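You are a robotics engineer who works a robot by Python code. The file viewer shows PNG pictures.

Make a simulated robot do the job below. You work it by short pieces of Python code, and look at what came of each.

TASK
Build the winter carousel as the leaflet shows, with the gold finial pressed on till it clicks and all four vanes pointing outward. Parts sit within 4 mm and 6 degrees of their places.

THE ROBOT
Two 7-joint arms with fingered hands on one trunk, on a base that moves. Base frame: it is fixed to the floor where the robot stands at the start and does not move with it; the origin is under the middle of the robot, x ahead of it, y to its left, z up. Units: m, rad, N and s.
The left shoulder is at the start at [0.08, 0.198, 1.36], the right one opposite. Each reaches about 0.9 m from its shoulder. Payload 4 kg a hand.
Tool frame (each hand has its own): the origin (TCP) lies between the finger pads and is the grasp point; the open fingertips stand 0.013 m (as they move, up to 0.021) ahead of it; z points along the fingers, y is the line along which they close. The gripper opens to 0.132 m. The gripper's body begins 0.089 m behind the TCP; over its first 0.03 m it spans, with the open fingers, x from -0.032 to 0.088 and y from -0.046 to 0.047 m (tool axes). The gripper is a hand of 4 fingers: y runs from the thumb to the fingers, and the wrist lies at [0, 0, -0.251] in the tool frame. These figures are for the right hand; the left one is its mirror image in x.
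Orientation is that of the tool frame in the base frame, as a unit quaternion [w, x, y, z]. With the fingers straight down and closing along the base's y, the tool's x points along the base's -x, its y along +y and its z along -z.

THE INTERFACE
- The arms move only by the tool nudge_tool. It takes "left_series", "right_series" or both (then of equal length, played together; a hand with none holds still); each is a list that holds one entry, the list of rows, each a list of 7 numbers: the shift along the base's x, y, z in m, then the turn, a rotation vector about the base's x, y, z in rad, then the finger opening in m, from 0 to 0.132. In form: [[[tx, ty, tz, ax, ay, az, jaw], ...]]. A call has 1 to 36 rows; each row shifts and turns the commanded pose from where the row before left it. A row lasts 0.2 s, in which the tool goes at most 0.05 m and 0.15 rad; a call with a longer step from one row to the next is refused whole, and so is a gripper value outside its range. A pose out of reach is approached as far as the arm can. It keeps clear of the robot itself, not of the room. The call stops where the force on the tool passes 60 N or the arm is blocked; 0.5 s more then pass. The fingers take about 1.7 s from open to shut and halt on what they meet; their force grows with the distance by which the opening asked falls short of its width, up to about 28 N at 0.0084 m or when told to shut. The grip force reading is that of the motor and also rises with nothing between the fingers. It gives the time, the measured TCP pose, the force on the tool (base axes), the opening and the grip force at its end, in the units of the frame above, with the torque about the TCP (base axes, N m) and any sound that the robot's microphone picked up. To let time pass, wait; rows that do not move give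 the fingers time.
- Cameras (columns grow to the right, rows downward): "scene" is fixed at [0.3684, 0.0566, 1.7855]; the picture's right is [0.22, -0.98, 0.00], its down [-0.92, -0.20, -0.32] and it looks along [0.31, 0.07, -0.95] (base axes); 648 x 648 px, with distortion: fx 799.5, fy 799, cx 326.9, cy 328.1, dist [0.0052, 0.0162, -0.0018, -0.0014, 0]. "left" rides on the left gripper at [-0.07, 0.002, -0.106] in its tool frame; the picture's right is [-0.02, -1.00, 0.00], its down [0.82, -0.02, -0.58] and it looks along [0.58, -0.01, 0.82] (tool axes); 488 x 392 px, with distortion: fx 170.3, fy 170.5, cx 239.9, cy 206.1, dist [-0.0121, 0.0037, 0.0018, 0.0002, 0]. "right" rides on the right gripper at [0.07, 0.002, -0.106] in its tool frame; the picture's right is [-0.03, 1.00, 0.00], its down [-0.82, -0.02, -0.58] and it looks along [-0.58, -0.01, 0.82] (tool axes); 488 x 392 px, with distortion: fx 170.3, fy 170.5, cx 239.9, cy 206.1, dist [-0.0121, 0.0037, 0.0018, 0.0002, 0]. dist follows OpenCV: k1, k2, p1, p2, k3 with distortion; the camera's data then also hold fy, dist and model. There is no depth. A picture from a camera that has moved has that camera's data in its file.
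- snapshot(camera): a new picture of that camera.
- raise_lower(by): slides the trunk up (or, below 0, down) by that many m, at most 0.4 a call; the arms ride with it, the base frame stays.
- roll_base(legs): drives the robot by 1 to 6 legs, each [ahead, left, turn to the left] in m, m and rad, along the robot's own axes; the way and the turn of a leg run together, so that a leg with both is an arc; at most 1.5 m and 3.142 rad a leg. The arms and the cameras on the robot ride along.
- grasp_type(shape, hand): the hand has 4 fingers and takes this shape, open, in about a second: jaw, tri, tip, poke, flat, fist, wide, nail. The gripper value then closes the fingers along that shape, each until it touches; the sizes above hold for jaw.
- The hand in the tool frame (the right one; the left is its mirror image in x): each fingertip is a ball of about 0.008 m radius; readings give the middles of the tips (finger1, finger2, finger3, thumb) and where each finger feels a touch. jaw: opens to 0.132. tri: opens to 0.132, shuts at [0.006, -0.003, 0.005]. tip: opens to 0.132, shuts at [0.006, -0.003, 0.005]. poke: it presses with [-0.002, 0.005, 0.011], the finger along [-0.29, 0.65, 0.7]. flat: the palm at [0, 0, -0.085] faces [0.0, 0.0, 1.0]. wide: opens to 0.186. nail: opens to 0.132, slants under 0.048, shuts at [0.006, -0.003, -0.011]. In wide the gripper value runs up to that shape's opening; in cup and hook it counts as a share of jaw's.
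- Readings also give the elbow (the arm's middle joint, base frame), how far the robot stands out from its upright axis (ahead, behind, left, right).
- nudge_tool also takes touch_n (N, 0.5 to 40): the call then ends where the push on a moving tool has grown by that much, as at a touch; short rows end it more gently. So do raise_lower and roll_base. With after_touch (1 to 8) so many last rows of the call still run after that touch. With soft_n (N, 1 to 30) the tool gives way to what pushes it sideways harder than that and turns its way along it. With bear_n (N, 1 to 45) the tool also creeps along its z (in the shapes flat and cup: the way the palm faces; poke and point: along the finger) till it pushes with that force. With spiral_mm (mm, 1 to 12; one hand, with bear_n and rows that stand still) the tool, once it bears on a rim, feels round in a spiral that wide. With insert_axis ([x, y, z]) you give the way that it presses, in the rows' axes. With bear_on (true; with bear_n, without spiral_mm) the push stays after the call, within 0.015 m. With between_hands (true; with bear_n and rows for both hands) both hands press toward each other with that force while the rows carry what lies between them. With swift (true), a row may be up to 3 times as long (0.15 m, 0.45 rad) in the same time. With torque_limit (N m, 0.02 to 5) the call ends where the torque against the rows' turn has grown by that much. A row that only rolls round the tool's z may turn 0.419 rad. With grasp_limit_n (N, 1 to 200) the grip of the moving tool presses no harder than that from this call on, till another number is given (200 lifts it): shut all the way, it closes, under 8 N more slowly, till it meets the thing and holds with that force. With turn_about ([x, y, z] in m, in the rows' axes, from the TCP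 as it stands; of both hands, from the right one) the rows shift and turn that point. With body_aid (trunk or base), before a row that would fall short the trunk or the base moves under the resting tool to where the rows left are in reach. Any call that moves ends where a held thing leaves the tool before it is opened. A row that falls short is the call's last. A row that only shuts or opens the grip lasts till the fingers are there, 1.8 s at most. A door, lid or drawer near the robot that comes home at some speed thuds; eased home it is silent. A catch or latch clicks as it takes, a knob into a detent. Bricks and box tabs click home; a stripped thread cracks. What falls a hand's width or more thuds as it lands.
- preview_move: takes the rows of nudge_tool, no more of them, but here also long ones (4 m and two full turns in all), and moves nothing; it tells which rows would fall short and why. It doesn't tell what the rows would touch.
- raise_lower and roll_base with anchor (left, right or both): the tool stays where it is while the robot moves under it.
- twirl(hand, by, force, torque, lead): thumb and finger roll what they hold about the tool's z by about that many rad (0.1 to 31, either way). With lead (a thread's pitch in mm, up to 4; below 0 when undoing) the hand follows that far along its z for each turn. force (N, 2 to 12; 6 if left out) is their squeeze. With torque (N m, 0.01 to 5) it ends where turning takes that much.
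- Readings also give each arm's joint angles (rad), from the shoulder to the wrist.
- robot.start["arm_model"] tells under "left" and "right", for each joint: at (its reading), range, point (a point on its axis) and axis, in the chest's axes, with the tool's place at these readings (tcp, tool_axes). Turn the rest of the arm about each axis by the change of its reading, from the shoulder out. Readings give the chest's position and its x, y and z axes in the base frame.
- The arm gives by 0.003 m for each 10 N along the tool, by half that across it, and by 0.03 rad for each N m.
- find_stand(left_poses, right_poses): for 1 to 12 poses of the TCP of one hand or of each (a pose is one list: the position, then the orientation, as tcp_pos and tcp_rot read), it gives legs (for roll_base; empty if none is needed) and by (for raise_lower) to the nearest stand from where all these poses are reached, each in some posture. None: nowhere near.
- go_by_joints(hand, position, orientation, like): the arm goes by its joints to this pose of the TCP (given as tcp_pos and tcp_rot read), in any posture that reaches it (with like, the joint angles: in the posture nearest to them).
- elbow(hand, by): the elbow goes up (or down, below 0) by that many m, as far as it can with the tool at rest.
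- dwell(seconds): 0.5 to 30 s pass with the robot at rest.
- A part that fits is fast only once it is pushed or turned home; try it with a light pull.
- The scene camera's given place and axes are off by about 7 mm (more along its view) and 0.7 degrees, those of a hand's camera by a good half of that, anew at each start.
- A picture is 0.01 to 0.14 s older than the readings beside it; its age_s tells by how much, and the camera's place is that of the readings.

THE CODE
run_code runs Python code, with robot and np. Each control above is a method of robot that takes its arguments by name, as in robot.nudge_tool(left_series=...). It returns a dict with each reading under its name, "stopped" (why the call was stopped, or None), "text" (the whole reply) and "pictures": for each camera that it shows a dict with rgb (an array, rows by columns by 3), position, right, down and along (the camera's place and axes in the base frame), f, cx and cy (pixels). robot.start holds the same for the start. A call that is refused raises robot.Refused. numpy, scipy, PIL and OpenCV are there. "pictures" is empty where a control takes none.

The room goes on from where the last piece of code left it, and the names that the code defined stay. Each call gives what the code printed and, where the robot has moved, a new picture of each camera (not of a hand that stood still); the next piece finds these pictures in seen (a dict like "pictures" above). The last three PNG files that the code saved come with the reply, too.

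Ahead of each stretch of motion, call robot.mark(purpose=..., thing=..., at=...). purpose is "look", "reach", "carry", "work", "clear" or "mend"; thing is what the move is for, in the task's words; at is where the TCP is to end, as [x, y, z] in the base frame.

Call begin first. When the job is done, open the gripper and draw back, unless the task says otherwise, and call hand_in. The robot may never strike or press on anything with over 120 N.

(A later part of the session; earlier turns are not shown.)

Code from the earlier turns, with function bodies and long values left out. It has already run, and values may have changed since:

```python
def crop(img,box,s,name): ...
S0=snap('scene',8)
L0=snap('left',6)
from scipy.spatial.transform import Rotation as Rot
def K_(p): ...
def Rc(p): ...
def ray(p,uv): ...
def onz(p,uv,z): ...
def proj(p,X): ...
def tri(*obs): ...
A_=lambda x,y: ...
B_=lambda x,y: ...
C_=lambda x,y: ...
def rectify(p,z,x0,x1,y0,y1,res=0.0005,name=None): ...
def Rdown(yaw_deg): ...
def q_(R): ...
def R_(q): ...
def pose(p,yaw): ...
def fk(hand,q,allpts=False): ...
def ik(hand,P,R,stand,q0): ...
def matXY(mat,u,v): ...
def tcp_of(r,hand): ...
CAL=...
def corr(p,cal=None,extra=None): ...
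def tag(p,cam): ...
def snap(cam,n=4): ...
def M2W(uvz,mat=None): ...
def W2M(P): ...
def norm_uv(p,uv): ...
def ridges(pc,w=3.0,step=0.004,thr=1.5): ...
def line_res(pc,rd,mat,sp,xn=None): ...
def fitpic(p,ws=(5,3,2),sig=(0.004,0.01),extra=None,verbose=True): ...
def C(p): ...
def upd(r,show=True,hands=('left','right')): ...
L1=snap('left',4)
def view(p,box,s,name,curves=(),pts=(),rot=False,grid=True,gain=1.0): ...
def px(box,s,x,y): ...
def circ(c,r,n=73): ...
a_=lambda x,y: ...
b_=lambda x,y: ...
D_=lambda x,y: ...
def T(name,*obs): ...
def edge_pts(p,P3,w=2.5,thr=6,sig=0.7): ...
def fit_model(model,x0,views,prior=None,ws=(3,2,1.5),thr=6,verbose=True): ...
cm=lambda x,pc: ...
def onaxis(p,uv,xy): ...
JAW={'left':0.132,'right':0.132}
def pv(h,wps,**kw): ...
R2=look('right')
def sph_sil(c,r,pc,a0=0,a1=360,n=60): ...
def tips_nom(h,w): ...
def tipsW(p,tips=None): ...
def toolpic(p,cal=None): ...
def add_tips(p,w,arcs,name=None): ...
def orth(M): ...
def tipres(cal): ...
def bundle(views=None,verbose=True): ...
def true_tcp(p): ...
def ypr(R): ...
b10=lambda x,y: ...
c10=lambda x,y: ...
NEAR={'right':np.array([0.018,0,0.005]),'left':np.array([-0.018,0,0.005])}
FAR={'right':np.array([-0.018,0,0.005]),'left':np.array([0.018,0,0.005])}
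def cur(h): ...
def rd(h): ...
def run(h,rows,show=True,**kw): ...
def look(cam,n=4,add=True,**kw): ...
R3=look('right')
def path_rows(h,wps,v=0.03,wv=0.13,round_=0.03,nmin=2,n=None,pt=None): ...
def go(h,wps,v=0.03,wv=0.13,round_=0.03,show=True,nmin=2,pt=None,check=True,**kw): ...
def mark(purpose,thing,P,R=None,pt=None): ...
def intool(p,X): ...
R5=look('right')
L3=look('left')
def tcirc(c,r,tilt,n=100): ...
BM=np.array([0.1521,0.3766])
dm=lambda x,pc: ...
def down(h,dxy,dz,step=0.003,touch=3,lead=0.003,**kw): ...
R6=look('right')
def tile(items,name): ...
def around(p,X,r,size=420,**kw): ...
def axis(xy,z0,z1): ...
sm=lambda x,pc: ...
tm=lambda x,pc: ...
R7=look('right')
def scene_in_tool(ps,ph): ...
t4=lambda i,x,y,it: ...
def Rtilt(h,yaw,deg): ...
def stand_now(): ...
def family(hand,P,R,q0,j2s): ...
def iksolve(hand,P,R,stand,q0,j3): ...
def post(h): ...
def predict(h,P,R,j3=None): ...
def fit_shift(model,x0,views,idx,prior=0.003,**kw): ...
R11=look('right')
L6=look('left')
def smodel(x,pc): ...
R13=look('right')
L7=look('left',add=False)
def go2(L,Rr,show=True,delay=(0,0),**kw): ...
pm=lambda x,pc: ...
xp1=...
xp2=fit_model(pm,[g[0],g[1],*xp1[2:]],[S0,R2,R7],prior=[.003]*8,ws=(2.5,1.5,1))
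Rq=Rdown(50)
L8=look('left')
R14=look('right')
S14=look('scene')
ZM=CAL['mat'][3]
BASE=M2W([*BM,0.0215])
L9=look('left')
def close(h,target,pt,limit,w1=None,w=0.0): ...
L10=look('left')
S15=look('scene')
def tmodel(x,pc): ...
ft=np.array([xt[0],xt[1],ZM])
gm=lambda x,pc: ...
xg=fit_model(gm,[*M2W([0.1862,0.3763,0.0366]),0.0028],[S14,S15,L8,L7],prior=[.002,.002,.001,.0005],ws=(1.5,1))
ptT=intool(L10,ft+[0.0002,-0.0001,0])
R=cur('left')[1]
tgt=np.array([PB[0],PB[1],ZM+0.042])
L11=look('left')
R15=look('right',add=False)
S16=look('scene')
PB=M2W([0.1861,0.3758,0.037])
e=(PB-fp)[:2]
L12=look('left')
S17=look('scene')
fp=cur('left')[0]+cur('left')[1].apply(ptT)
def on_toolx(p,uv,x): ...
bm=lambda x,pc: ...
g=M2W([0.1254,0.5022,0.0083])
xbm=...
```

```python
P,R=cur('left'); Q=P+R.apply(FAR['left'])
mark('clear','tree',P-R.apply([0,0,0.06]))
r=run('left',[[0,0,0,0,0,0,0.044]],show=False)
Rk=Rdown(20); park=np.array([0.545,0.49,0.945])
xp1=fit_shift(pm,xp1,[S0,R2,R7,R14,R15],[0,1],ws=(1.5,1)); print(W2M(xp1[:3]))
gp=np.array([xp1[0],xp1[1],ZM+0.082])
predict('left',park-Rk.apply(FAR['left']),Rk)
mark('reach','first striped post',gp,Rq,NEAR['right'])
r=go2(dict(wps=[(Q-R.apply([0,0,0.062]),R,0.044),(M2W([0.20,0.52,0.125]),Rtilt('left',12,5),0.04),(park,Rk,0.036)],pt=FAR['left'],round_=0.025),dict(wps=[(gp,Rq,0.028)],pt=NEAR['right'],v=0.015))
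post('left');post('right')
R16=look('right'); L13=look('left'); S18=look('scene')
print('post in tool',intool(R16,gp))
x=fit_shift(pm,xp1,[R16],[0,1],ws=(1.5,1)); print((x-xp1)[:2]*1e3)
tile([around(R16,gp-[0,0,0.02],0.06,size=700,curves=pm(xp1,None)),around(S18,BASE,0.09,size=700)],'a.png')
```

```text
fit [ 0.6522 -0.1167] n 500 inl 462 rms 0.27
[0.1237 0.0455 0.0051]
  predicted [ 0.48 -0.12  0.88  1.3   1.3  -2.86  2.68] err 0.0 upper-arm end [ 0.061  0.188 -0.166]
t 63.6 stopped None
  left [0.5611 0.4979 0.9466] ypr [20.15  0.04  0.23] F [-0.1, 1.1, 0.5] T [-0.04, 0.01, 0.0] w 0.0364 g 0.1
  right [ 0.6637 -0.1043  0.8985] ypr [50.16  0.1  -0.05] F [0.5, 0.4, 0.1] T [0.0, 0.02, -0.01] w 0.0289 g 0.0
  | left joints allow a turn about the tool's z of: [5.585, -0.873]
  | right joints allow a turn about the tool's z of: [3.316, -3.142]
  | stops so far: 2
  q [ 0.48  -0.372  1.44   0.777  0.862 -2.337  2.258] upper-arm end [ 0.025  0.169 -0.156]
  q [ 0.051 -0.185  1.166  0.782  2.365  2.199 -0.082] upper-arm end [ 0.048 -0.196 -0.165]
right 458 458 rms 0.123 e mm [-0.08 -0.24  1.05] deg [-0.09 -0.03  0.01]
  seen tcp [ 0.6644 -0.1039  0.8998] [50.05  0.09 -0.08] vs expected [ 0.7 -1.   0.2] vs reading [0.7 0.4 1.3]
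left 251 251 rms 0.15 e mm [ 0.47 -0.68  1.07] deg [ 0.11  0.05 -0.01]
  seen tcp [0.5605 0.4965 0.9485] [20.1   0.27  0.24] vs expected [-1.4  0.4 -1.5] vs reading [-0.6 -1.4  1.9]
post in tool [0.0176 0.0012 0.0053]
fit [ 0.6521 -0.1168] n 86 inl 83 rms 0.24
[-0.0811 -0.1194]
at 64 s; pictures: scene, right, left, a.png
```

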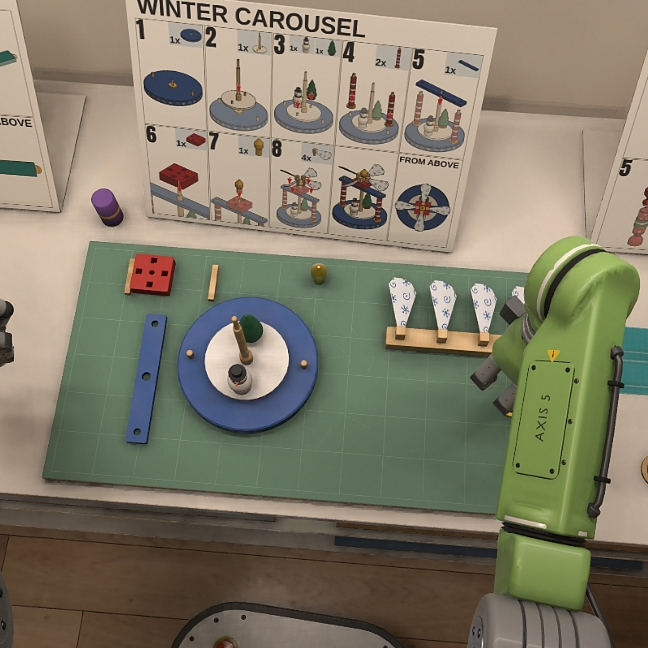

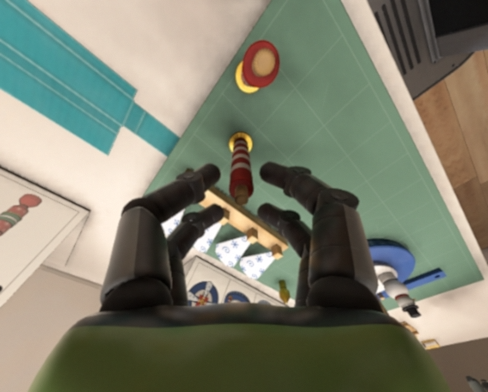

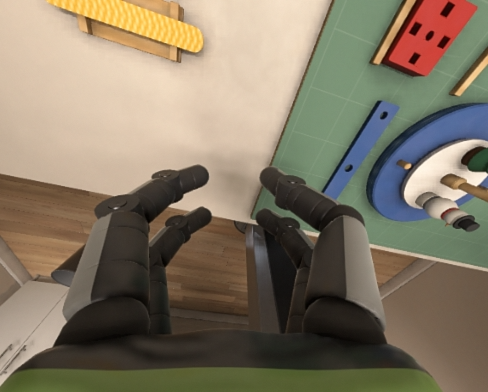

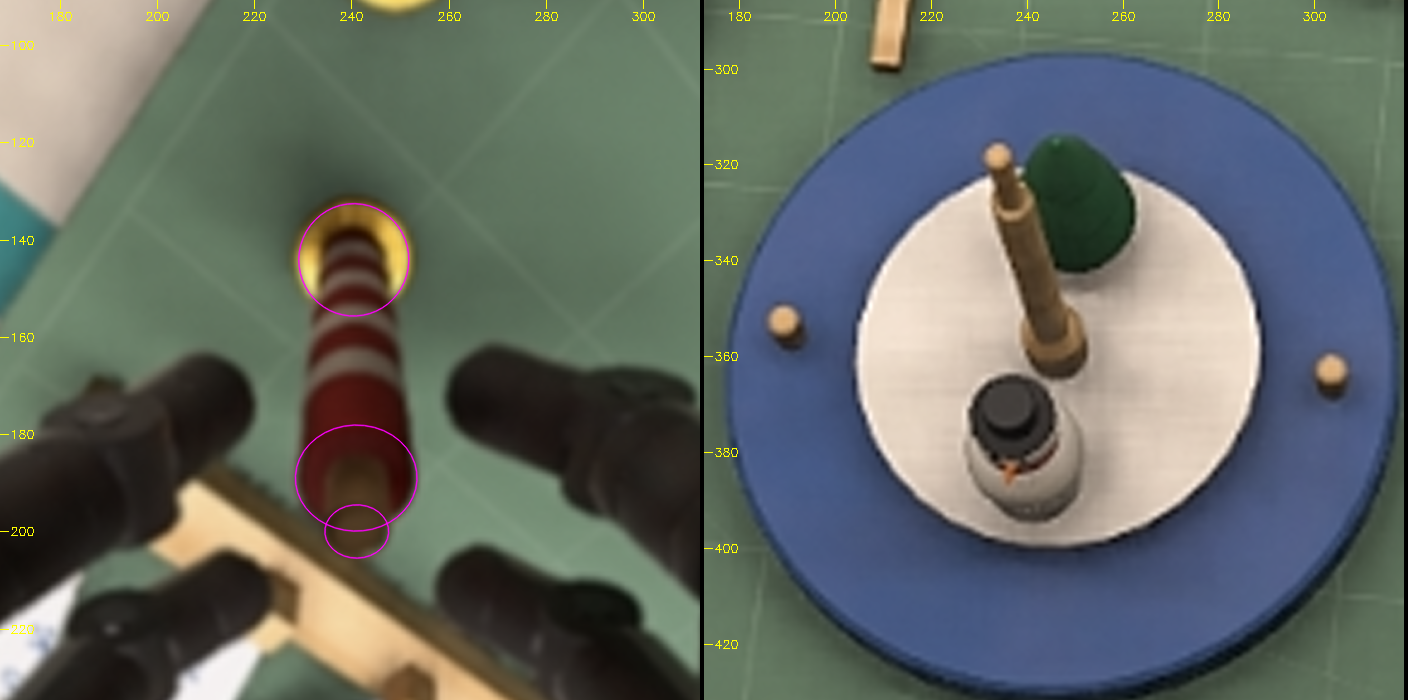

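```python
xgl=fit_model(gm,[*M2W([0.153,0.4475,0.031]),0.004],[S18,L1,L3,L6,L13,L8],prior=[.002,.002,.002,.001],ws=(2,1.5,1)); print(W2M(xgl[:3]))
xgr=fit_model(gm,[*M2W([0.1515,0.3057,0.031]),0.004],[S18,R2,R3,R5,R6,L8],prior=[.002,.002,.002,.001],ws=(2,1.5,1)); print(W2M(xgr[:3]))
tile([around(p,xgl[:3],0.012,size=280,curves=gm(xgl,None)) for p in (S18,L6,L13)]+[around(p,xgr[:3],0.012,size=280,curves=gm(xgr,None)) for p in (S18,R3,R6)],'b.png')
r=close('right',gp,NEAR['right'],16,0.022)
R17=look('right')
def pmodel(x,pc):
    Rt=Rot.from_rotvec([x[3],x[4],0]); o=np.array(x[:3]); f=lambda z:o+Rt.apply([0,0,z]); out=[tcirc(f(0.005),0.0126,x[3:5],50),tcirc(f(0.1048),0.0079,x[3:5],40),tcirc(f(0.117),0.0038,x[3:5],30)]
    a=Rt.apply([0,0,1]); n=np.cross(a,o-pc['position']); n/=np.linalg.norm(n)
    for s in(-1,1): out.append(np.array([f(z) for z in np.linspace(0.015,0.10,30)])+s*0.0079*n)
    return out
ft=np.array([xp1[0],xp1[1],ZM])
for p in (R16,R17):
    x=fit_shift(pmodel,np.r_[ft,0,0],[p],[0,1,3,4],prior=np.array([.002,.002,.02,.02]),ws=(2,1.5,1),verbose=False); print(((x[:3]-ft)*1e3).round(2),np.degrees(x[3:]).round(2))
ptP=intool(R17,x[:3]); print(ptP)
R=cur('right')[1]; tgt=np.array([xgl[0],xgl[1],ZM+0.037])
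predict('right',tgt-R.apply(ptP),R)
mark('carry','first striped post onto the left peg',tgt,R,ptP)
r=go('right',[(ft+[0,0,0.05],R),(M2W([0.05,0.34,0.055]),R),(M2W([0.065,0.455,0.055]),R),(tgt+[0,0,0.012],R),(tgt,R)],pt=ptP,v=0.03,round_=0.04); post('right')
R18=look('right'); L14=look('left',add=False); S19=look('scene')
fp=cur('right')[0]+cur('right')[1].apply(ptP); print((fp-xgl[:3])*1e3)
x18=fit_model(pmodel,np.r_[fp,x[3:]],[R18,L14],prior=[.002,.002,.001,.02,.02],ws=(2,1.5,1)); print((x18[:3]-xgl[:3])*1e3,np.degrees(x18[3:]))
tile([around(p,fp+[0,0,0.04],0.07,size=700,curves=pmodel(x18,C(p))+gm(xgl,None),gain=1.2) for p in (R18,L14)],'a.png')
```

```text
fit [0.6312 0.2857 0.8446 0.0037] n 180 inl 180 rms 0.22
[0.1531 0.4473 0.032 ]
fit [0.6469 0.1447 0.8447 0.0036] n 178 inl 174 rms 0.24
[0.1511 0.3055 0.0321]
centring [-0.7  1.1 -0.3]
t 65.0 stopped None
  right [ 0.6619 -0.104   0.8983] ypr [50.16  0.1  -0.05] F [0.7, 0.2, -0.1] T [0.0, 0.03, 0.02] w 0.0087 g 3.4
  | right joints allow a turn about the tool's z of: [3.316, -3.142]
  | stops so far: 2
  tips [[0.0183, 0.0146, 0.0052], [-0.0186, 0.0077, 0.0048], [-0.0181, -0.0067, 0.0062], [0.0178, -0.0154, 0.0062]]
right 458 458 rms 0.115 e mm [ 0.17 -0.29  0.44] deg [-0.06 -0.11 -0.07]
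  seen tcp [ 0.6634 -0.1031  0.8983] [50.06  0.09 -0.02] vs expected [-0.4 -0.2 -1.2] vs reading [1.5 0.9 0. ]
[ 0.09 -0.08  0.  ] [-0.01 -0.07]
[-0.08 -0.25  0.  ] [-0.2   0.14]
[ 0.0177 -0.0003  0.0858]
  predicted [-0.72  0.69  0.77  0.03  2.58  1.81  0.9 ] err 0.0 upper-arm end [ 0.159 -0.127 -0.13 ]
t 70.9 stopped None
  right [0.643  0.3004 0.9347] ypr [50.16  0.06 -0.15] F [0.5, -0.3, -0.2] T [0.0, -0.03, 0.02] w 0.0071 g 16.3
  | right_touch: [[0.0176, 0.0086, 0.0046], -, -, [0.018, -0.0084, 0.0051]]
  | right joints allow a turn about the tool's z of: [2.269, -3.84]
  | stops so far: 2
  q [-0.723  0.658  0.485  0.538  2.44   2.072  0.766] upper-arm end [ 0.156 -0.13  -0.133]
right 248 248 rms 0.1 e mm [-1.11  1.69 -0.03] deg [-0.12 -0.   -0.1 ]
  seen tcp [0.6426 0.3005 0.9359] [50.05  0.1  -0.2 ] vs expected [0.2 0.9 0.6] vs reading [-0.4  0.1  1.2]
left 214 214 rms 0.131 e mm [ 0.64 -0.53  1.09] deg [ 0.09  0.03 -0.02]
  seen tcp [0.5605 0.4968 0.9481] [20.11  0.3   0.2 ] vs expected [ 0.   0.3 -0.3] vs reading [-0.4 -1.3  1.8]
[0.1521 0.6242 5.5643]
fit [ 0.6311  0.2866  0.8502 -0.007   0.0079] n 202 inl 172 rms 0.28
[-0.0629  0.8611  5.5799] [-0.3984  0.455 ]
at 71 s; pictures: scene, right, b.png, a.png
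```

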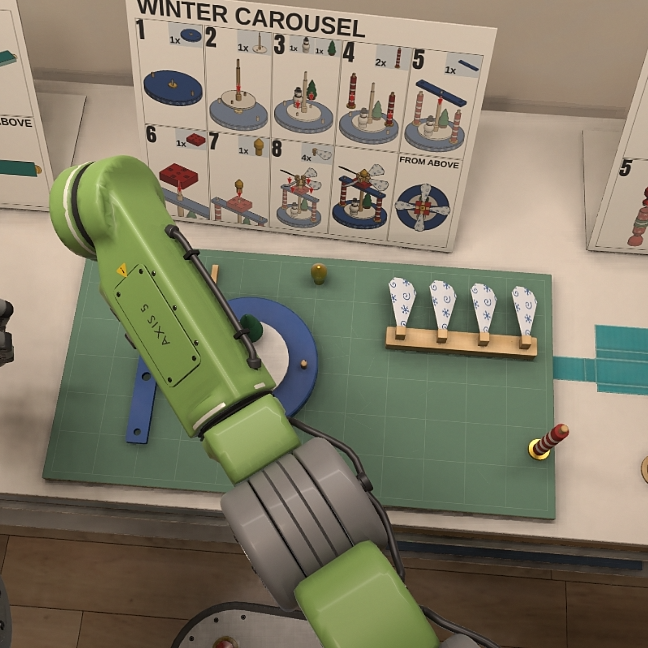

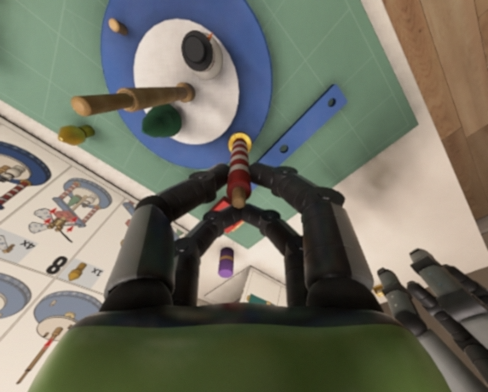

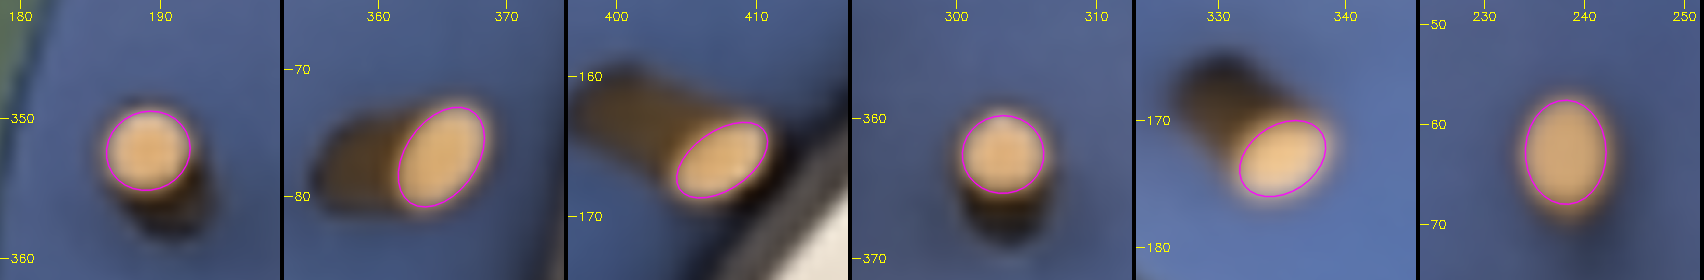

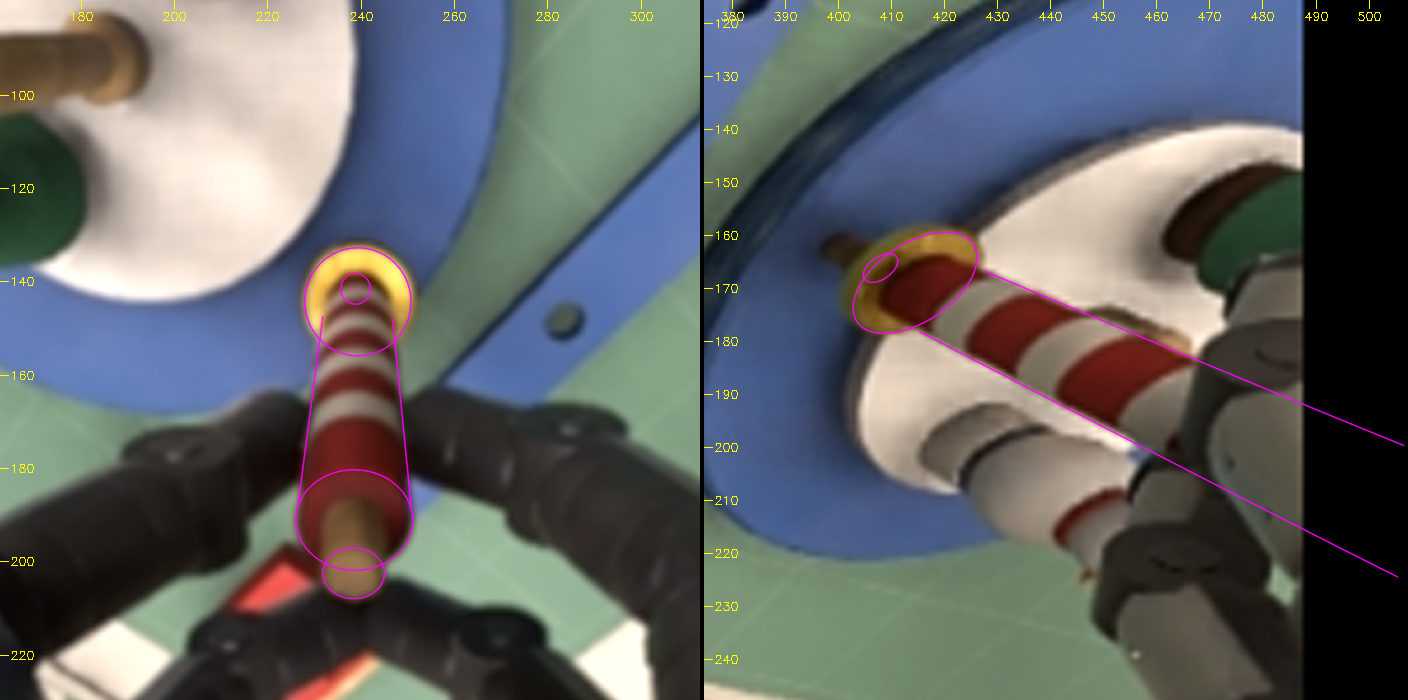

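```python
ptP=intool(R18,0.5*(x18[:3]+fp)); e=xgl[:2]-0.5*(x18[:2]+fp[:2]); print(e)
mark('carry','first striped post onto the left peg',cur('right')[0]+[e[0],e[1],-0.019])
r=down('right',e,0.0225,step=0.0025,touch=3,lead=0.003)
R19=look('right'); L15=look('left',add=False)
fp=cur('right')[0]+cur('right')[1].apply(ptP); print((fp-xgl[:3])*1e3,'foot height',(fp[2]-ZM)*1e3)
x19=fit_model(pmodel,np.r_[fp,x18[3:]],[R19,L15],prior=[.002,.002,.001,.02,.02],ws=(2,1.5,1)); print((x19[:3]-xgl[:3])*1e3,np.degrees(x19[3:]),(x19[2]-ZM)*1e3)
tile([around(p,fp+[0,0,0.03],0.06,size=700,curves=pmodel(x19,C(p))+[tcirc(x19[:3],0.0126,x19[3:])],gain=1.2) for p in (R19,L15)],'a.png')
```

```text
[-0.     -0.0007]
t 73.3 stopped None
  right [0.6419 0.2987 0.9141] ypr [50.16  0.06 -0.15] F [-0.3, 0.1, 2.6] T [-0.01, 0.01, 0.02] w 0.0071 g 16.0
  | right_touch: [[0.0182, 0.0076, 0.0048], -, -, [0.0176, -0.0083, 0.0043]]
  | right joints allow a turn about the tool's z of: [2.269, -3.84]
  | stops so far: 2
  went down 20.6 of 22.5
right 213 213 rms 0.098 e mm [-1.63  1.49  1.51] deg [-0.09 -0.06 -0.13]
  seen tcp [0.6406 0.2988 0.9156] [50.08  0.02 -0.2 ] vs expected [-1.9 -0.9  2.2] vs reading [-1.3  0.1  1.5]
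left 197 197 rms 0.138 e mm [ 0.76 -0.56  1.11] deg [ 0.1   0.05 -0.02]
  seen tcp [0.5606 0.4968 0.9481] [20.1   0.33  0.21] vs expected [ 0.1 -0.  -0.1] vs reading [-0.4 -1.5  2. ]
[ -1.8148  -0.9371 -14.7347] foot height 17.30709501453287
fit [ 0.6309  0.2859  0.8299  0.0038 -0.0132] n 210 inl 187 rms 0.29
[ -0.2892   0.1114 -14.7151] [ 0.2154 -0.7539] 17.326640847408868
at 73 s; pictures: scene, right, a.png
```

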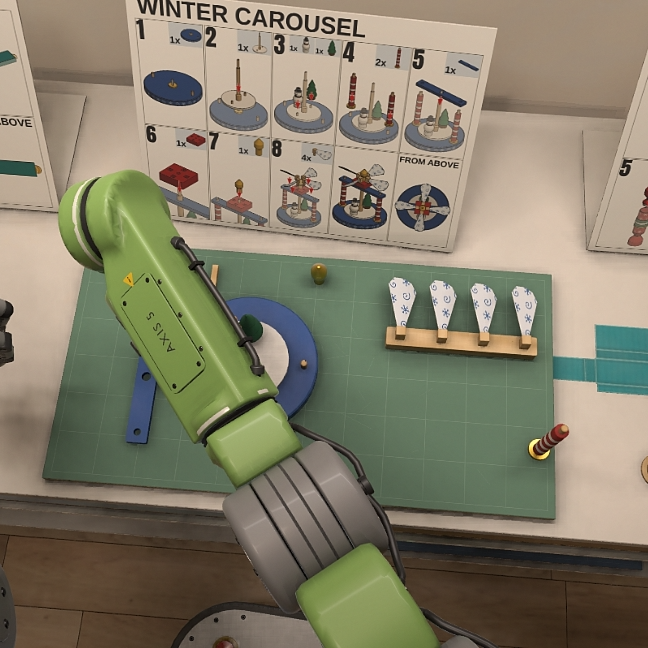

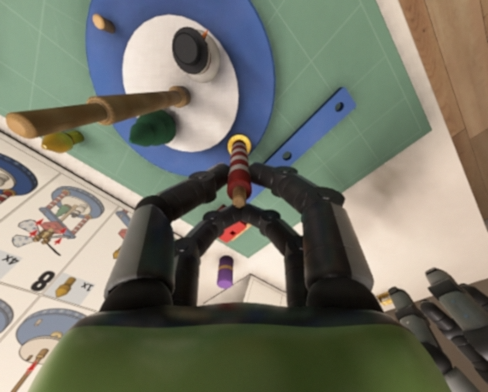

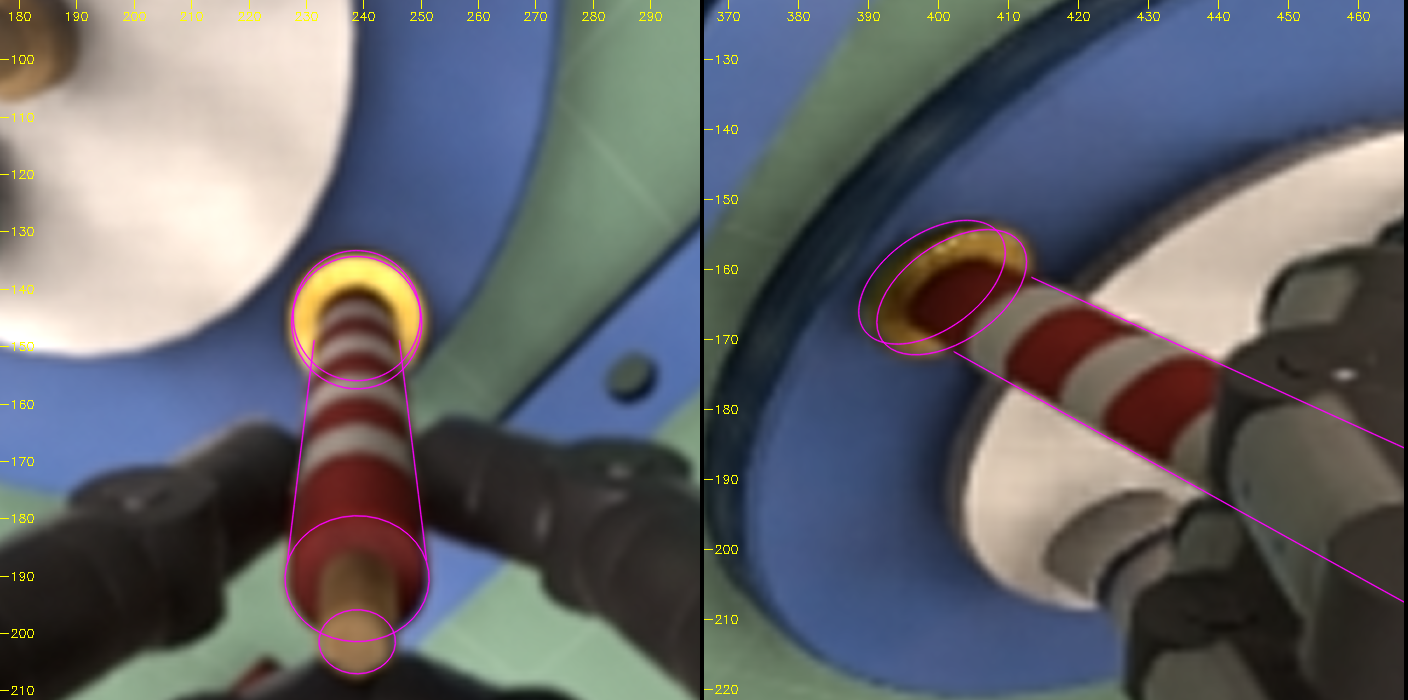

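```python
P,R=cur('right'); Q=P+R.apply(NEAR['right'])
Rq2=Rdown(88); hov=np.array([xp2[0],xp2[1],ZM+0.135])
qq,e_,p3=predict('right',hov-Rq2.apply(NEAR['right']),Rq2,1.3)
assert p3[0]>-0.02
mark('clear','first striped post',P+[0,0,0.09])
r=run('right',[[0,0,0,0,0,0,0.030]],show=False)
mark('reach','second striped post',hov,Rq2,NEAR['right'])
r=go('right',[([Q[0],Q[1],ZM+0.20],R,0.030),(M2W([0.10,0.25,0.20]),Rdown(68),0.032),(hov+[0,0.01,0.025],Rq2,0.032),(hov,Rq2,0.032)],pt=NEAR['right'],v=0.035,round_=0.035); post('right')
R20=look('right'); S20=look('scene'); L16=look('left',add=False)
x=fit_shift(pm,xp2,[R20],[0,1],ws=(2,1.5,1)); print((x-xp2)[:2]*1e3)
xL=fit_model(pmodel,[xgl[0],xgl[1],ZM+0.018,0,0],[S20,L16],prior=[.002,.002,.002,.02,.02],ws=(2,1.5,1)); print((xL[:3]-xgl[:3])*1e3,np.degrees(xL[3:]),(xL[2]-ZM)*1e3)
tile([around(S20,BASE+[0,0,0.03],0.10,size=800,curves=pmodel(xL,C(S20)))],'a.png')
```

```text
predicted [ 0.15 -0.42  1.3   1.07  2.12  2.55 -1.09] err 0.0 upper-arm end [ 0.011 -0.188 -0.153]
t 79.1 stopped None
  right [ 0.6061 -0.14    0.9521] ypr [88.22  0.24  0.25] F [-0.4, -0.5, -0.6] T [0.01, 0.05, -0.03] w 0.0315 g 0.1
  | right joints allow a turn about the tool's z of: [4.363, -2.094]
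  | stops so far: 2
  q [ 0.148 -0.55   1.607  0.766  2.3    2.307 -0.913] upper-arm end [-0.008 -0.185 -0.143]
right 349 348 rms 0.182 e mm [ 1.1   0.02 -0.65] deg [-0.08 -0.01  0.  ]
  seen tcp [ 0.6078 -0.1399  0.9528] [88.17  0.25  0.32] vs expected [ 1.4 -0.3  0.3] vs reading [1.7 0.1 0.7]
left 242 242 rms 0.141 e mm [ 0.67 -0.53  1.01] deg [ 0.08  0.04 -0.02]
  seen tcp [0.5608 0.4962 0.9482] [20.11  0.33  0.22] vs expected [ 0.2 -0.6  0.1] vs reading [-0.4 -1.4  1.8]
fit [ 0.6057 -0.1571] n 94 inl 80 rms 0.24
[-0.0229  0.4249]
fit [ 0.6308  0.286   0.83   -0.0018  0.0018] n 254 inl 238 rms 0.25
[ -0.3451   0.2724 -14.5824] [-0.1038  0.1009] 17.459383001473206
at 79 s; pictures: scene, right, a.png
```

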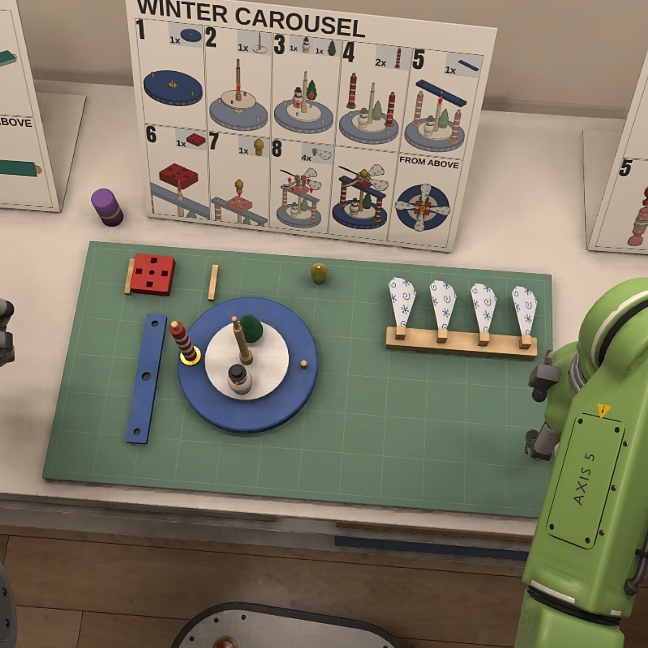

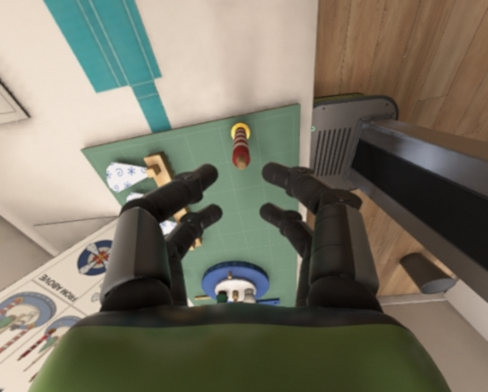

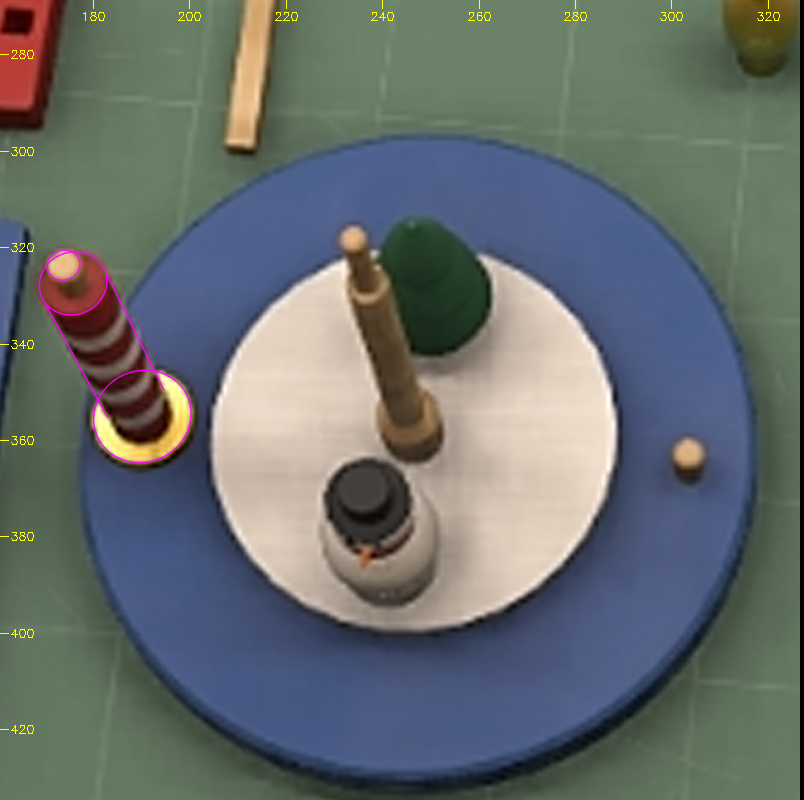

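```python
def close(h,target,pt,limit,w1=None,w=0.0):
    P,R=cur(h); d=np.array(target)-(P+R.apply(pt)); print('centring',(d*1e3).round(1))
    rows=[[*map(float,d),0,0,0,w1 if w1 is not None else JAW[h]-0.004],[0,0,0,0,0,0,w],[0,0,0,0,0,0,w]]
    r=run(h,rows,grasp_limit_n=limit); print('  tips',r[h+'_fingertips']); return r
xp2=fit_shift(pm,xp2,[S0,R2,R7,R14,R20],[0,1],ws=(1.5,1)); print(W2M(xp2[:3]))
gp=np.array([xp2[0],xp2[1],ZM+0.082])
qq,e_,p3=predict('right',gp-Rq2.apply(NEAR['right']),Rq2); assert p3[0]>-0.022
mark('reach','second striped post',gp,Rq2,NEAR['right'])
r=go('right',[(gp,Rq2,0.028)],pt=NEAR['right'],v=0.02); post('right')
assert not r['stopped']
R21=look('right'); print('post in tool',intool(R21,gp))
assert np.linalg.norm(intool(R21,gp)-NEAR['right'])<0.003
r=close('right',gp,NEAR['right'],16,0.022)
R22=look('right')
ft=np.array([xp2[0],xp2[1],ZM])
for p in (R21,R22):
    x=fit_shift(pmodel,np.r_[ft,0,0],[p],[0,1,3,4],prior=np.array([.002,.002,.02,.02]),ws=(2,1.5,1),verbose=False); print(((x[:3]-ft)*1e3).round(2),np.degrees(x[3:]).round(2))
```

```text
fit [ 0.6057 -0.1574] n 467 inl 420 rms 0.27
[0.0726 0.0108 0.005 ]
  predicted [ 0.14 -0.56  1.61  0.61  2.46  2.03 -0.73] err 0.0 upper-arm end [-0.01  -0.185 -0.142]
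t 80.7 stopped None
  right [ 0.6048 -0.1409  0.8968] ypr [88.22 -0.32 -0.17] F [-0.3, 0.0, 0.5] T [0.03, -0.02, -0.01] w 0.0294 g 0.1
  | right joints allow a turn about the tool's z of: [4.363, -2.269]
  | stops so far: 2
  q [ 0.145 -0.508  1.375  0.894  2.372  2.187 -0.833] upper-arm end [-0.002 -0.186 -0.147]
right 311 311 rms 0.176 e mm [ 1.23 -0.3   0.47] deg [-0.06  0.07  0.05]
  seen tcp [ 0.6059 -0.1399  0.8983] [88.22 -0.16 -0.19] vs expected [-0.5 -0.5 -1.3] vs reading [1.1 1.  1.5]
post in tool [ 0.0175 -0.0004  0.0037]
centring [0.4 0.5 1.3]
t 83.7 stopped None
  right [ 0.6055 -0.139   0.8981] ypr [88.22 -0.32 -0.17] F [0.1, -0.6, -0.1] T [0.0, 0.02, 0.0] w 0.0118 g 16.1
  | left_mean force: [-0.23, -0.13, -0.04]
  | right_mean force: [0.18, -0.18, 0.11]
  | right_touch: [[0.0177, 0.0068, 0.0027], -, -, [0.0177, -0.0089, 0.0039]]
  | right joints allow a turn about the tool's z of: [4.363, -2.269]
  | stops so far: 2
  tips [[0.0175, 0.0109, 0.0028], [-0.0188, 0.0052, 0.0045], [-0.0179, -0.0052, 0.0041], [0.0175, -0.0138, 0.0037]]
right 233 232 rms 0.161 e mm [0.71 0.39 0.96] deg [-0.06  0.11 -0.04]
  seen tcp [ 0.6066 -0.1386  0.8991] [88.2  -0.19 -0.21] vs expected [ 0.4  0.8 -0.4] vs reading [1.1 0.4 1. ]
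[-0.09  0.04  0.  ] [-0.17  0.14]
[-1.67  2.16  0.  ] [1.45 1.61]
at 84 s; pictures: scene, right
```

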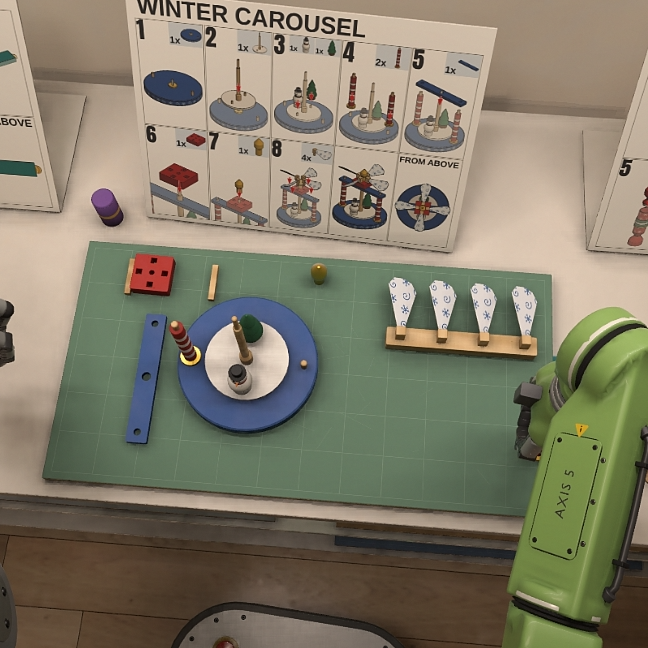

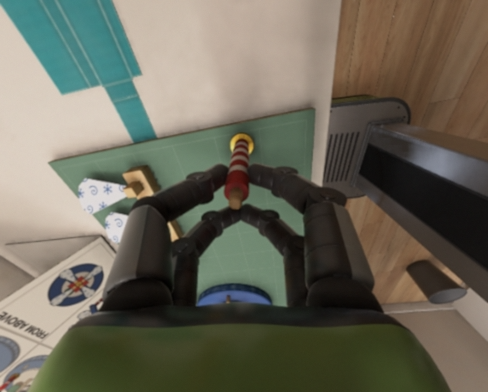

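```python
ptP=intool(R22,x[:3]); axP=cur('right')[1].inv().apply(Rot.from_rotvec([x[3],x[4],0]).apply([0,0,1])); print(ptP,axP)
def level(R,ax):
    a=R.apply(ax); v=np.cross(a,[0,0,1]); return Rot.from_rotvec(v/max(np.linalg.norm(v),1e-9)*np.arccos(np.clip(a[2],-1,1)))*R
def tilt_of(R,ax): a=R.apply(ax); return np.array([-a[1],a[0]])
R0_=cur('right')[1]; R=level(R0_,axP); tgt=np.array([xgr[0],xgr[1],ZM+0.038])
mark('carry','second striped post onto the right peg',tgt,R,ptP)
r=go('right',[(x[:3]+[0,0.003,0.052],R0_),(tgt+[0,-0.015,0.016],R),(tgt,R)],pt=ptP,v=0.03,round_=0.035); post('right')
R23=look('right'); L17=look('left',add=False); S23=look('scene')
fp=cur('right')[0]+cur('right')[1].apply(ptP); print((fp-xgr[:3])*1e3,np.degrees(tilt_of(cur('right')[1],axP)))
x23=fit_shift(pmodel,np.r_[fp,tilt_of(cur('right')[1],axP)],[R23],[0,1,3,4],prior=np.array([.002,.002,.02,.02]),ws=(3,2,1.5,1)); print((x23[:3]-xgr[:3])*1e3,np.degrees(x23[3:]))
tile([around(p,fp+[0,0,0.04],0.07,size=700,curves=pmodel(x23,C(p))+gm(xgr,None),gain=1.2) for p in (R23,S23)],'a.png')
```

```text
[0.0164 0.0023 0.0866] [ 0.028  -0.0323 -0.9991]
t 87.4 stopped None
  right [0.647  0.1625 0.9355] ypr [88.19 -1.84 -1.73] F [0.6, 0.3, -0.5] T [-0.02, -0.02, 0.01] w 0.0117 g 15.9
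  | right_touch: [[0.0186, 0.0068, 0.0035], -, -, [0.0182, -0.0089, 0.0047]]
  | right joints allow a turn about the tool's z of: [3.491, -2.967]
  | stops so far: 2
  q [-0.539  0.122  1.009  0.686  2.279  2.265 -0.208] upper-arm end [ 0.096 -0.188 -0.167]
right 366 366 rms 0.177 e mm [-0.34 -0.07  0.28] deg [-0.02 -0.09 -0.07]
  seen tcp [0.6474 0.1629 0.9366] [88.   -1.96 -1.66] vs expected [ 0.4 -0.7 -0.1] vs reading [0.4 0.4 1.1]
left 240 240 rms 0.114 e mm [1.11 0.12 2.24] deg [-0.02  0.09 -0.08]
  seen tcp [0.5607 0.4969 0.948 ] [20.1   0.35  0.19] vs expected [-0.1  0.7 -0.2] vs reading [0.4 0.  1.8]
[ 0.613  -0.6597  5.8195] [ 0.0128 -0.1716]
fit [ 0.6473  0.144  -0.0015  0.0044] n 109 inl 97 rms 0.26
[ 0.4319 -0.7421  5.8195] [-0.087   0.2537]
at 87 s; pictures: scene, right, a.png
```

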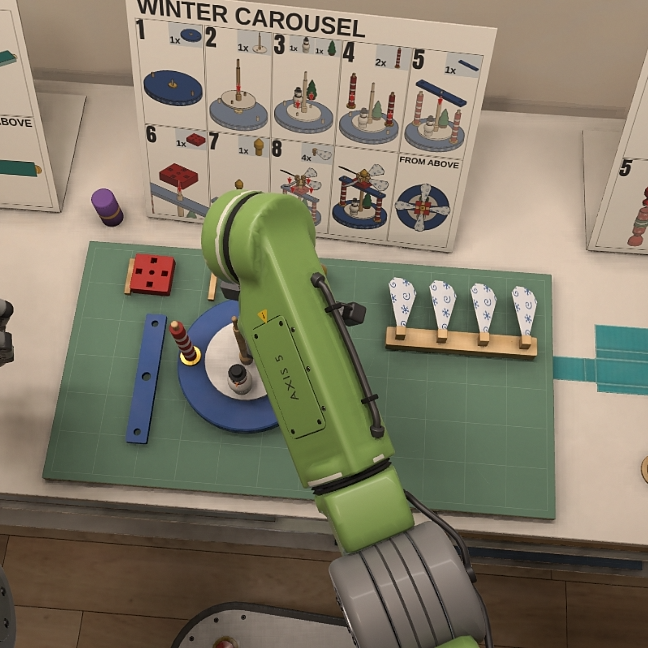

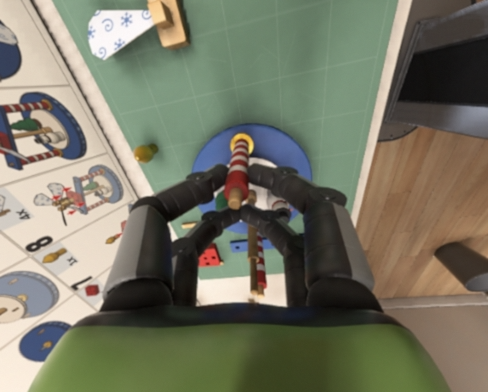

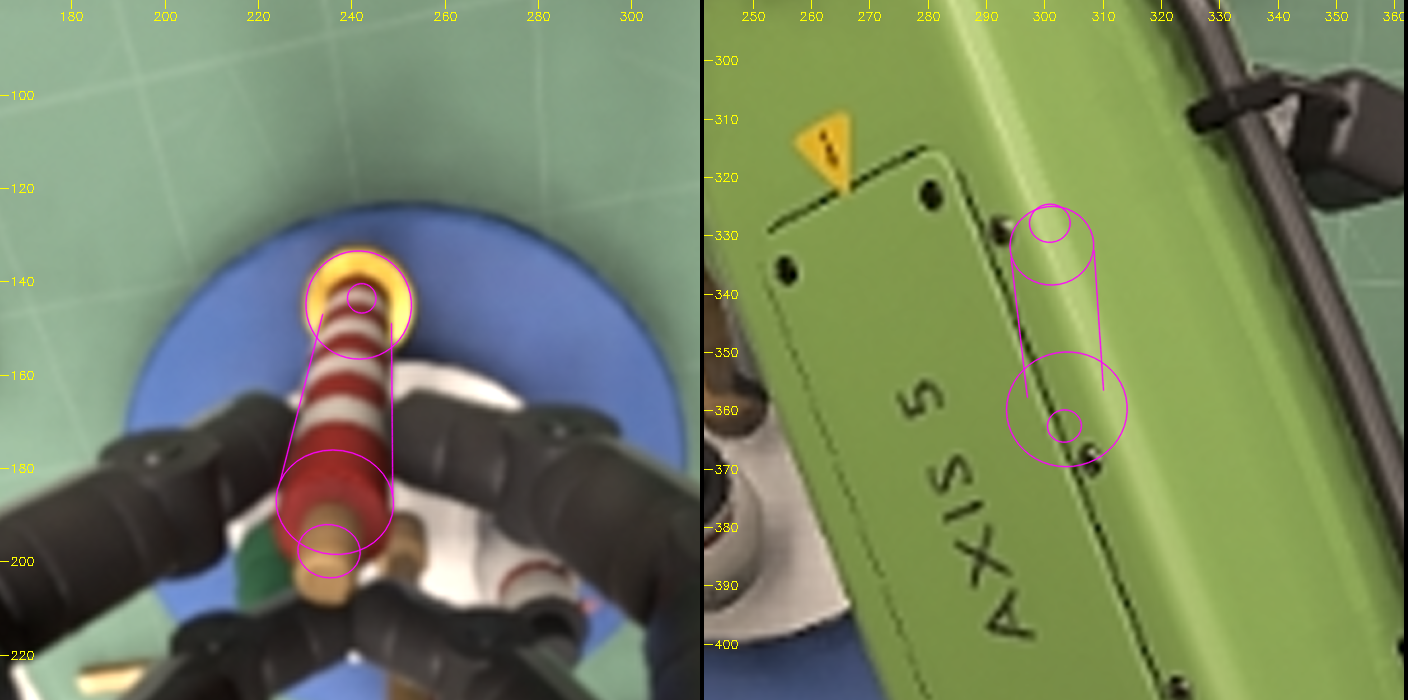

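```python
best=[]
for tx in (-0.02,-0.03,-0.04):
    x=fit_shift(pmodel,np.r_[fp[0],fp[1]-0.0005,fp[2],tx,0.01],[R23],[0,1,2,3,4],prior=np.array([.002,.002,.001,.03,.03]),ws=(2,1.5,1)); print((x[:3]-xgr[:3])*1e3,np.degrees(x[3:])); best.append(x)
x23=best[1]
xq=fit_shift(pmodel,np.r_[ft[0]-0.0017,ft[1]+0.001,ZM,-0.005,0.035],[R22],[0,1,2,3,4],prior=np.array([.002,.002,.001,.03,.03]),ws=(2,1.5,1)); print((xq[:3]-ft)*1e3,np.degrees(xq[3:]))
tile([around(R23,fp+[0,0,0.04],0.055,size=700,curves=pmodel(x23,C(R23))+gm(xgr,None),gain=1.2),around(R22,ft+[0,0,0.04],0.055,size=700,curves=pmodel(xq,C(R22)),gain=1.2)],'a.png')
```

```text
fit [ 0.6472  0.1433  0.8533 -0.024   0.008 ] n 136 inl 120 rms 0.24
[ 0.3314 -1.4662  8.6493] [-1.3774  0.4598]
fit [ 0.6472  0.1433  0.8532 -0.0246  0.0081] n 138 inl 120 rms 0.24
[ 0.3293 -1.448   8.5707] [-1.4077  0.4657]
fit [ 0.6472  0.1433  0.8532 -0.0246  0.0081] n 138 inl 120 rms 0.24
[ 0.33   -1.451   8.5837] [-1.4074  0.464 ]
fit [ 0.604  -0.1558  0.8137 -0.0066  0.0372] n 137 inl 126 rms 0.26
[-1.7293  1.6711  1.153 ] [-0.3803  2.1324]
at 87 s; pictures: a.png
```

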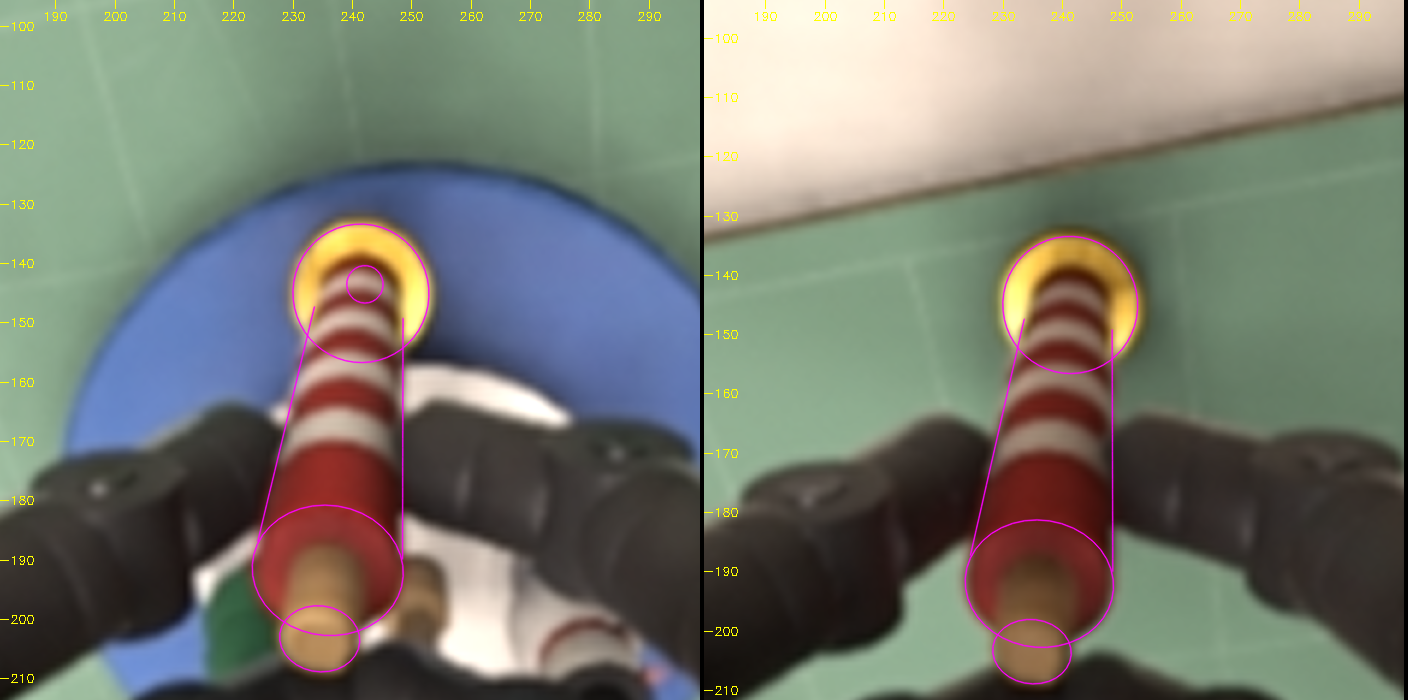

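```python
foot=np.array([x23[0],xgr[1]-0.0011,xgr[2]+0.007]); ptP=intool(R23,foot); axP=cur('right')[1].inv().apply(Rot.from_rotvec([-0.028,0.008,0]).apply([0,0,1]))
R=level(cur('right')[1],axP); tgt=np.array([xgr[0],xgr[1],xgr[2]+0.003])
mark('carry','second striped post onto the right peg',[xgr[0],xgr[1],ZM+0.018],R,ptP)
r=go('right',[(tgt,R)],pt=ptP,nmin=3)
R24=look('right')
fp=cur('right')[0]+cur('right')[1].apply(ptP); print((fp-xgr[:3])*1e3,np.degrees(tilt_of(cur('right')[1],axP)))
e=(xgr[:3]-fp)[:2]; assert np.linalg.norm(e)<0.002
r=down('right',e,round(float(fp[2]-ZM-0.018+0.003),4),step=0.0025,touch=3,lead=0.002)
R25=look('right')
fp=cur('right')[0]+cur('right')[1].apply(ptP); print((fp-xgr[:3])*1e3,'foot height',(fp[2]-ZM)*1e3)
```

```text
t 88.3 stopped None
  right [0.6456 0.1608 0.9322] ypr [88.05 -2.18 -0.44] F [0.0, -0.1, -0.7] T [0.02, 0.01, 0.01] w 0.0117 g 16.2
  | right_touch: [[0.0186, 0.0081, 0.0025], -, -, [0.0177, -0.0088, 0.0039]]
  | right joints allow a turn about the tool's z of: [3.491, -2.967]
  | stops so far: 2
right 355 355 rms 0.164 e mm [-1.52  0.17 -0.63] deg [ 0.02 -0.14  0.05]
  seen tcp [0.646  0.1615 0.9337] [88.   -2.35 -0.33] vs expected [-0.5 -0.1  0.6] vs reading [0.4 0.7 1.5]
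[-0.5637 -0.5012  3.6987] [-0.2765  0.0699]
t 89.8 stopped stopped in row 5 (right hand): the force on the tool changed by as much as was asked; the commanded pose now lies on the row's line, as far along as the tool got
  right [0.649  0.1611 0.9309] ypr [87.89 -2.18 -0.28] F [0.1, 0.1, 0.9] T [0.01, 0.02, 0.0] w 0.0118 g 15.6
  | right_touch: [[0.0183, 0.0076, 0.0025], -, -, [0.0179, -0.0088, 0.0028]]
  | right joints allow a turn about the tool's z of: [3.316, -2.967]
  | stops so far: 2
  | stopped in row 5 (right hand): the force on the tool changed by as much as was asked; the commanded pose now lies on the row's line, as far along as the tool got
  went down 1.3 of 20.8
right 353 353 rms 0.15 e mm [ 0.16 -0.45 -0.03] deg [-0.07 -0.1  -0.08]
  seen tcp [0.648  0.1621 0.9308] [88.   -2.31 -0.23] vs expected [-1.   1.  -0.1] vs reading [-1.   1.  -0.1]
[1.3803 0.22   0.6832] foot height 32.77420690945287
at 90 s; pictures: scene, right
```

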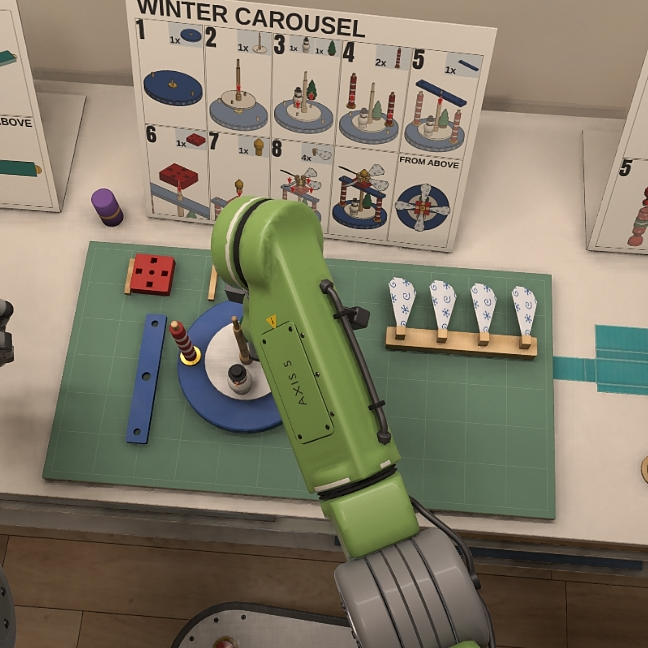

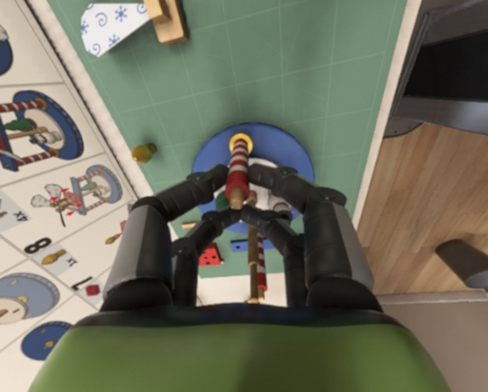

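```python
x25=fit_shift(pmodel,np.r_[fp[:2],xgr[2]+0.0002,tilt_of(cur('right')[1],axP)],[R25],[0,1,3,4],prior=np.array([.002,.002,.03,.03]),ws=(2,1.5,1)); print((x25[:3]-xgr[:3])*1e3,np.degrees(x25[3:]))
xb25=fit_shift(cm,np.r_[M2W([*BM,0.0163]),0.0878],[R25],[0,1],ws=(2,1.5,1)); print(W2M(xb25[:3]))
tile([around(R25,fp+[0,0,0.04],0.055,size=700,curves=pmodel(x25,C(R25))+gm(xgr,None)+cm(xb25,None),gain=1.2)],'a.png')
```

```text
fit [ 0.6493  0.1447 -0.0127 -0.0113] n 138 inl 123 rms 0.27
[ 2.4337 -0.0523  0.2   ] [-0.7266 -0.6476]
fit [0.6385 0.2157] n 51 inl 39 rms 0.29
[0.1516 0.3769 0.0163]
at 90 s; pictures: a.png
```

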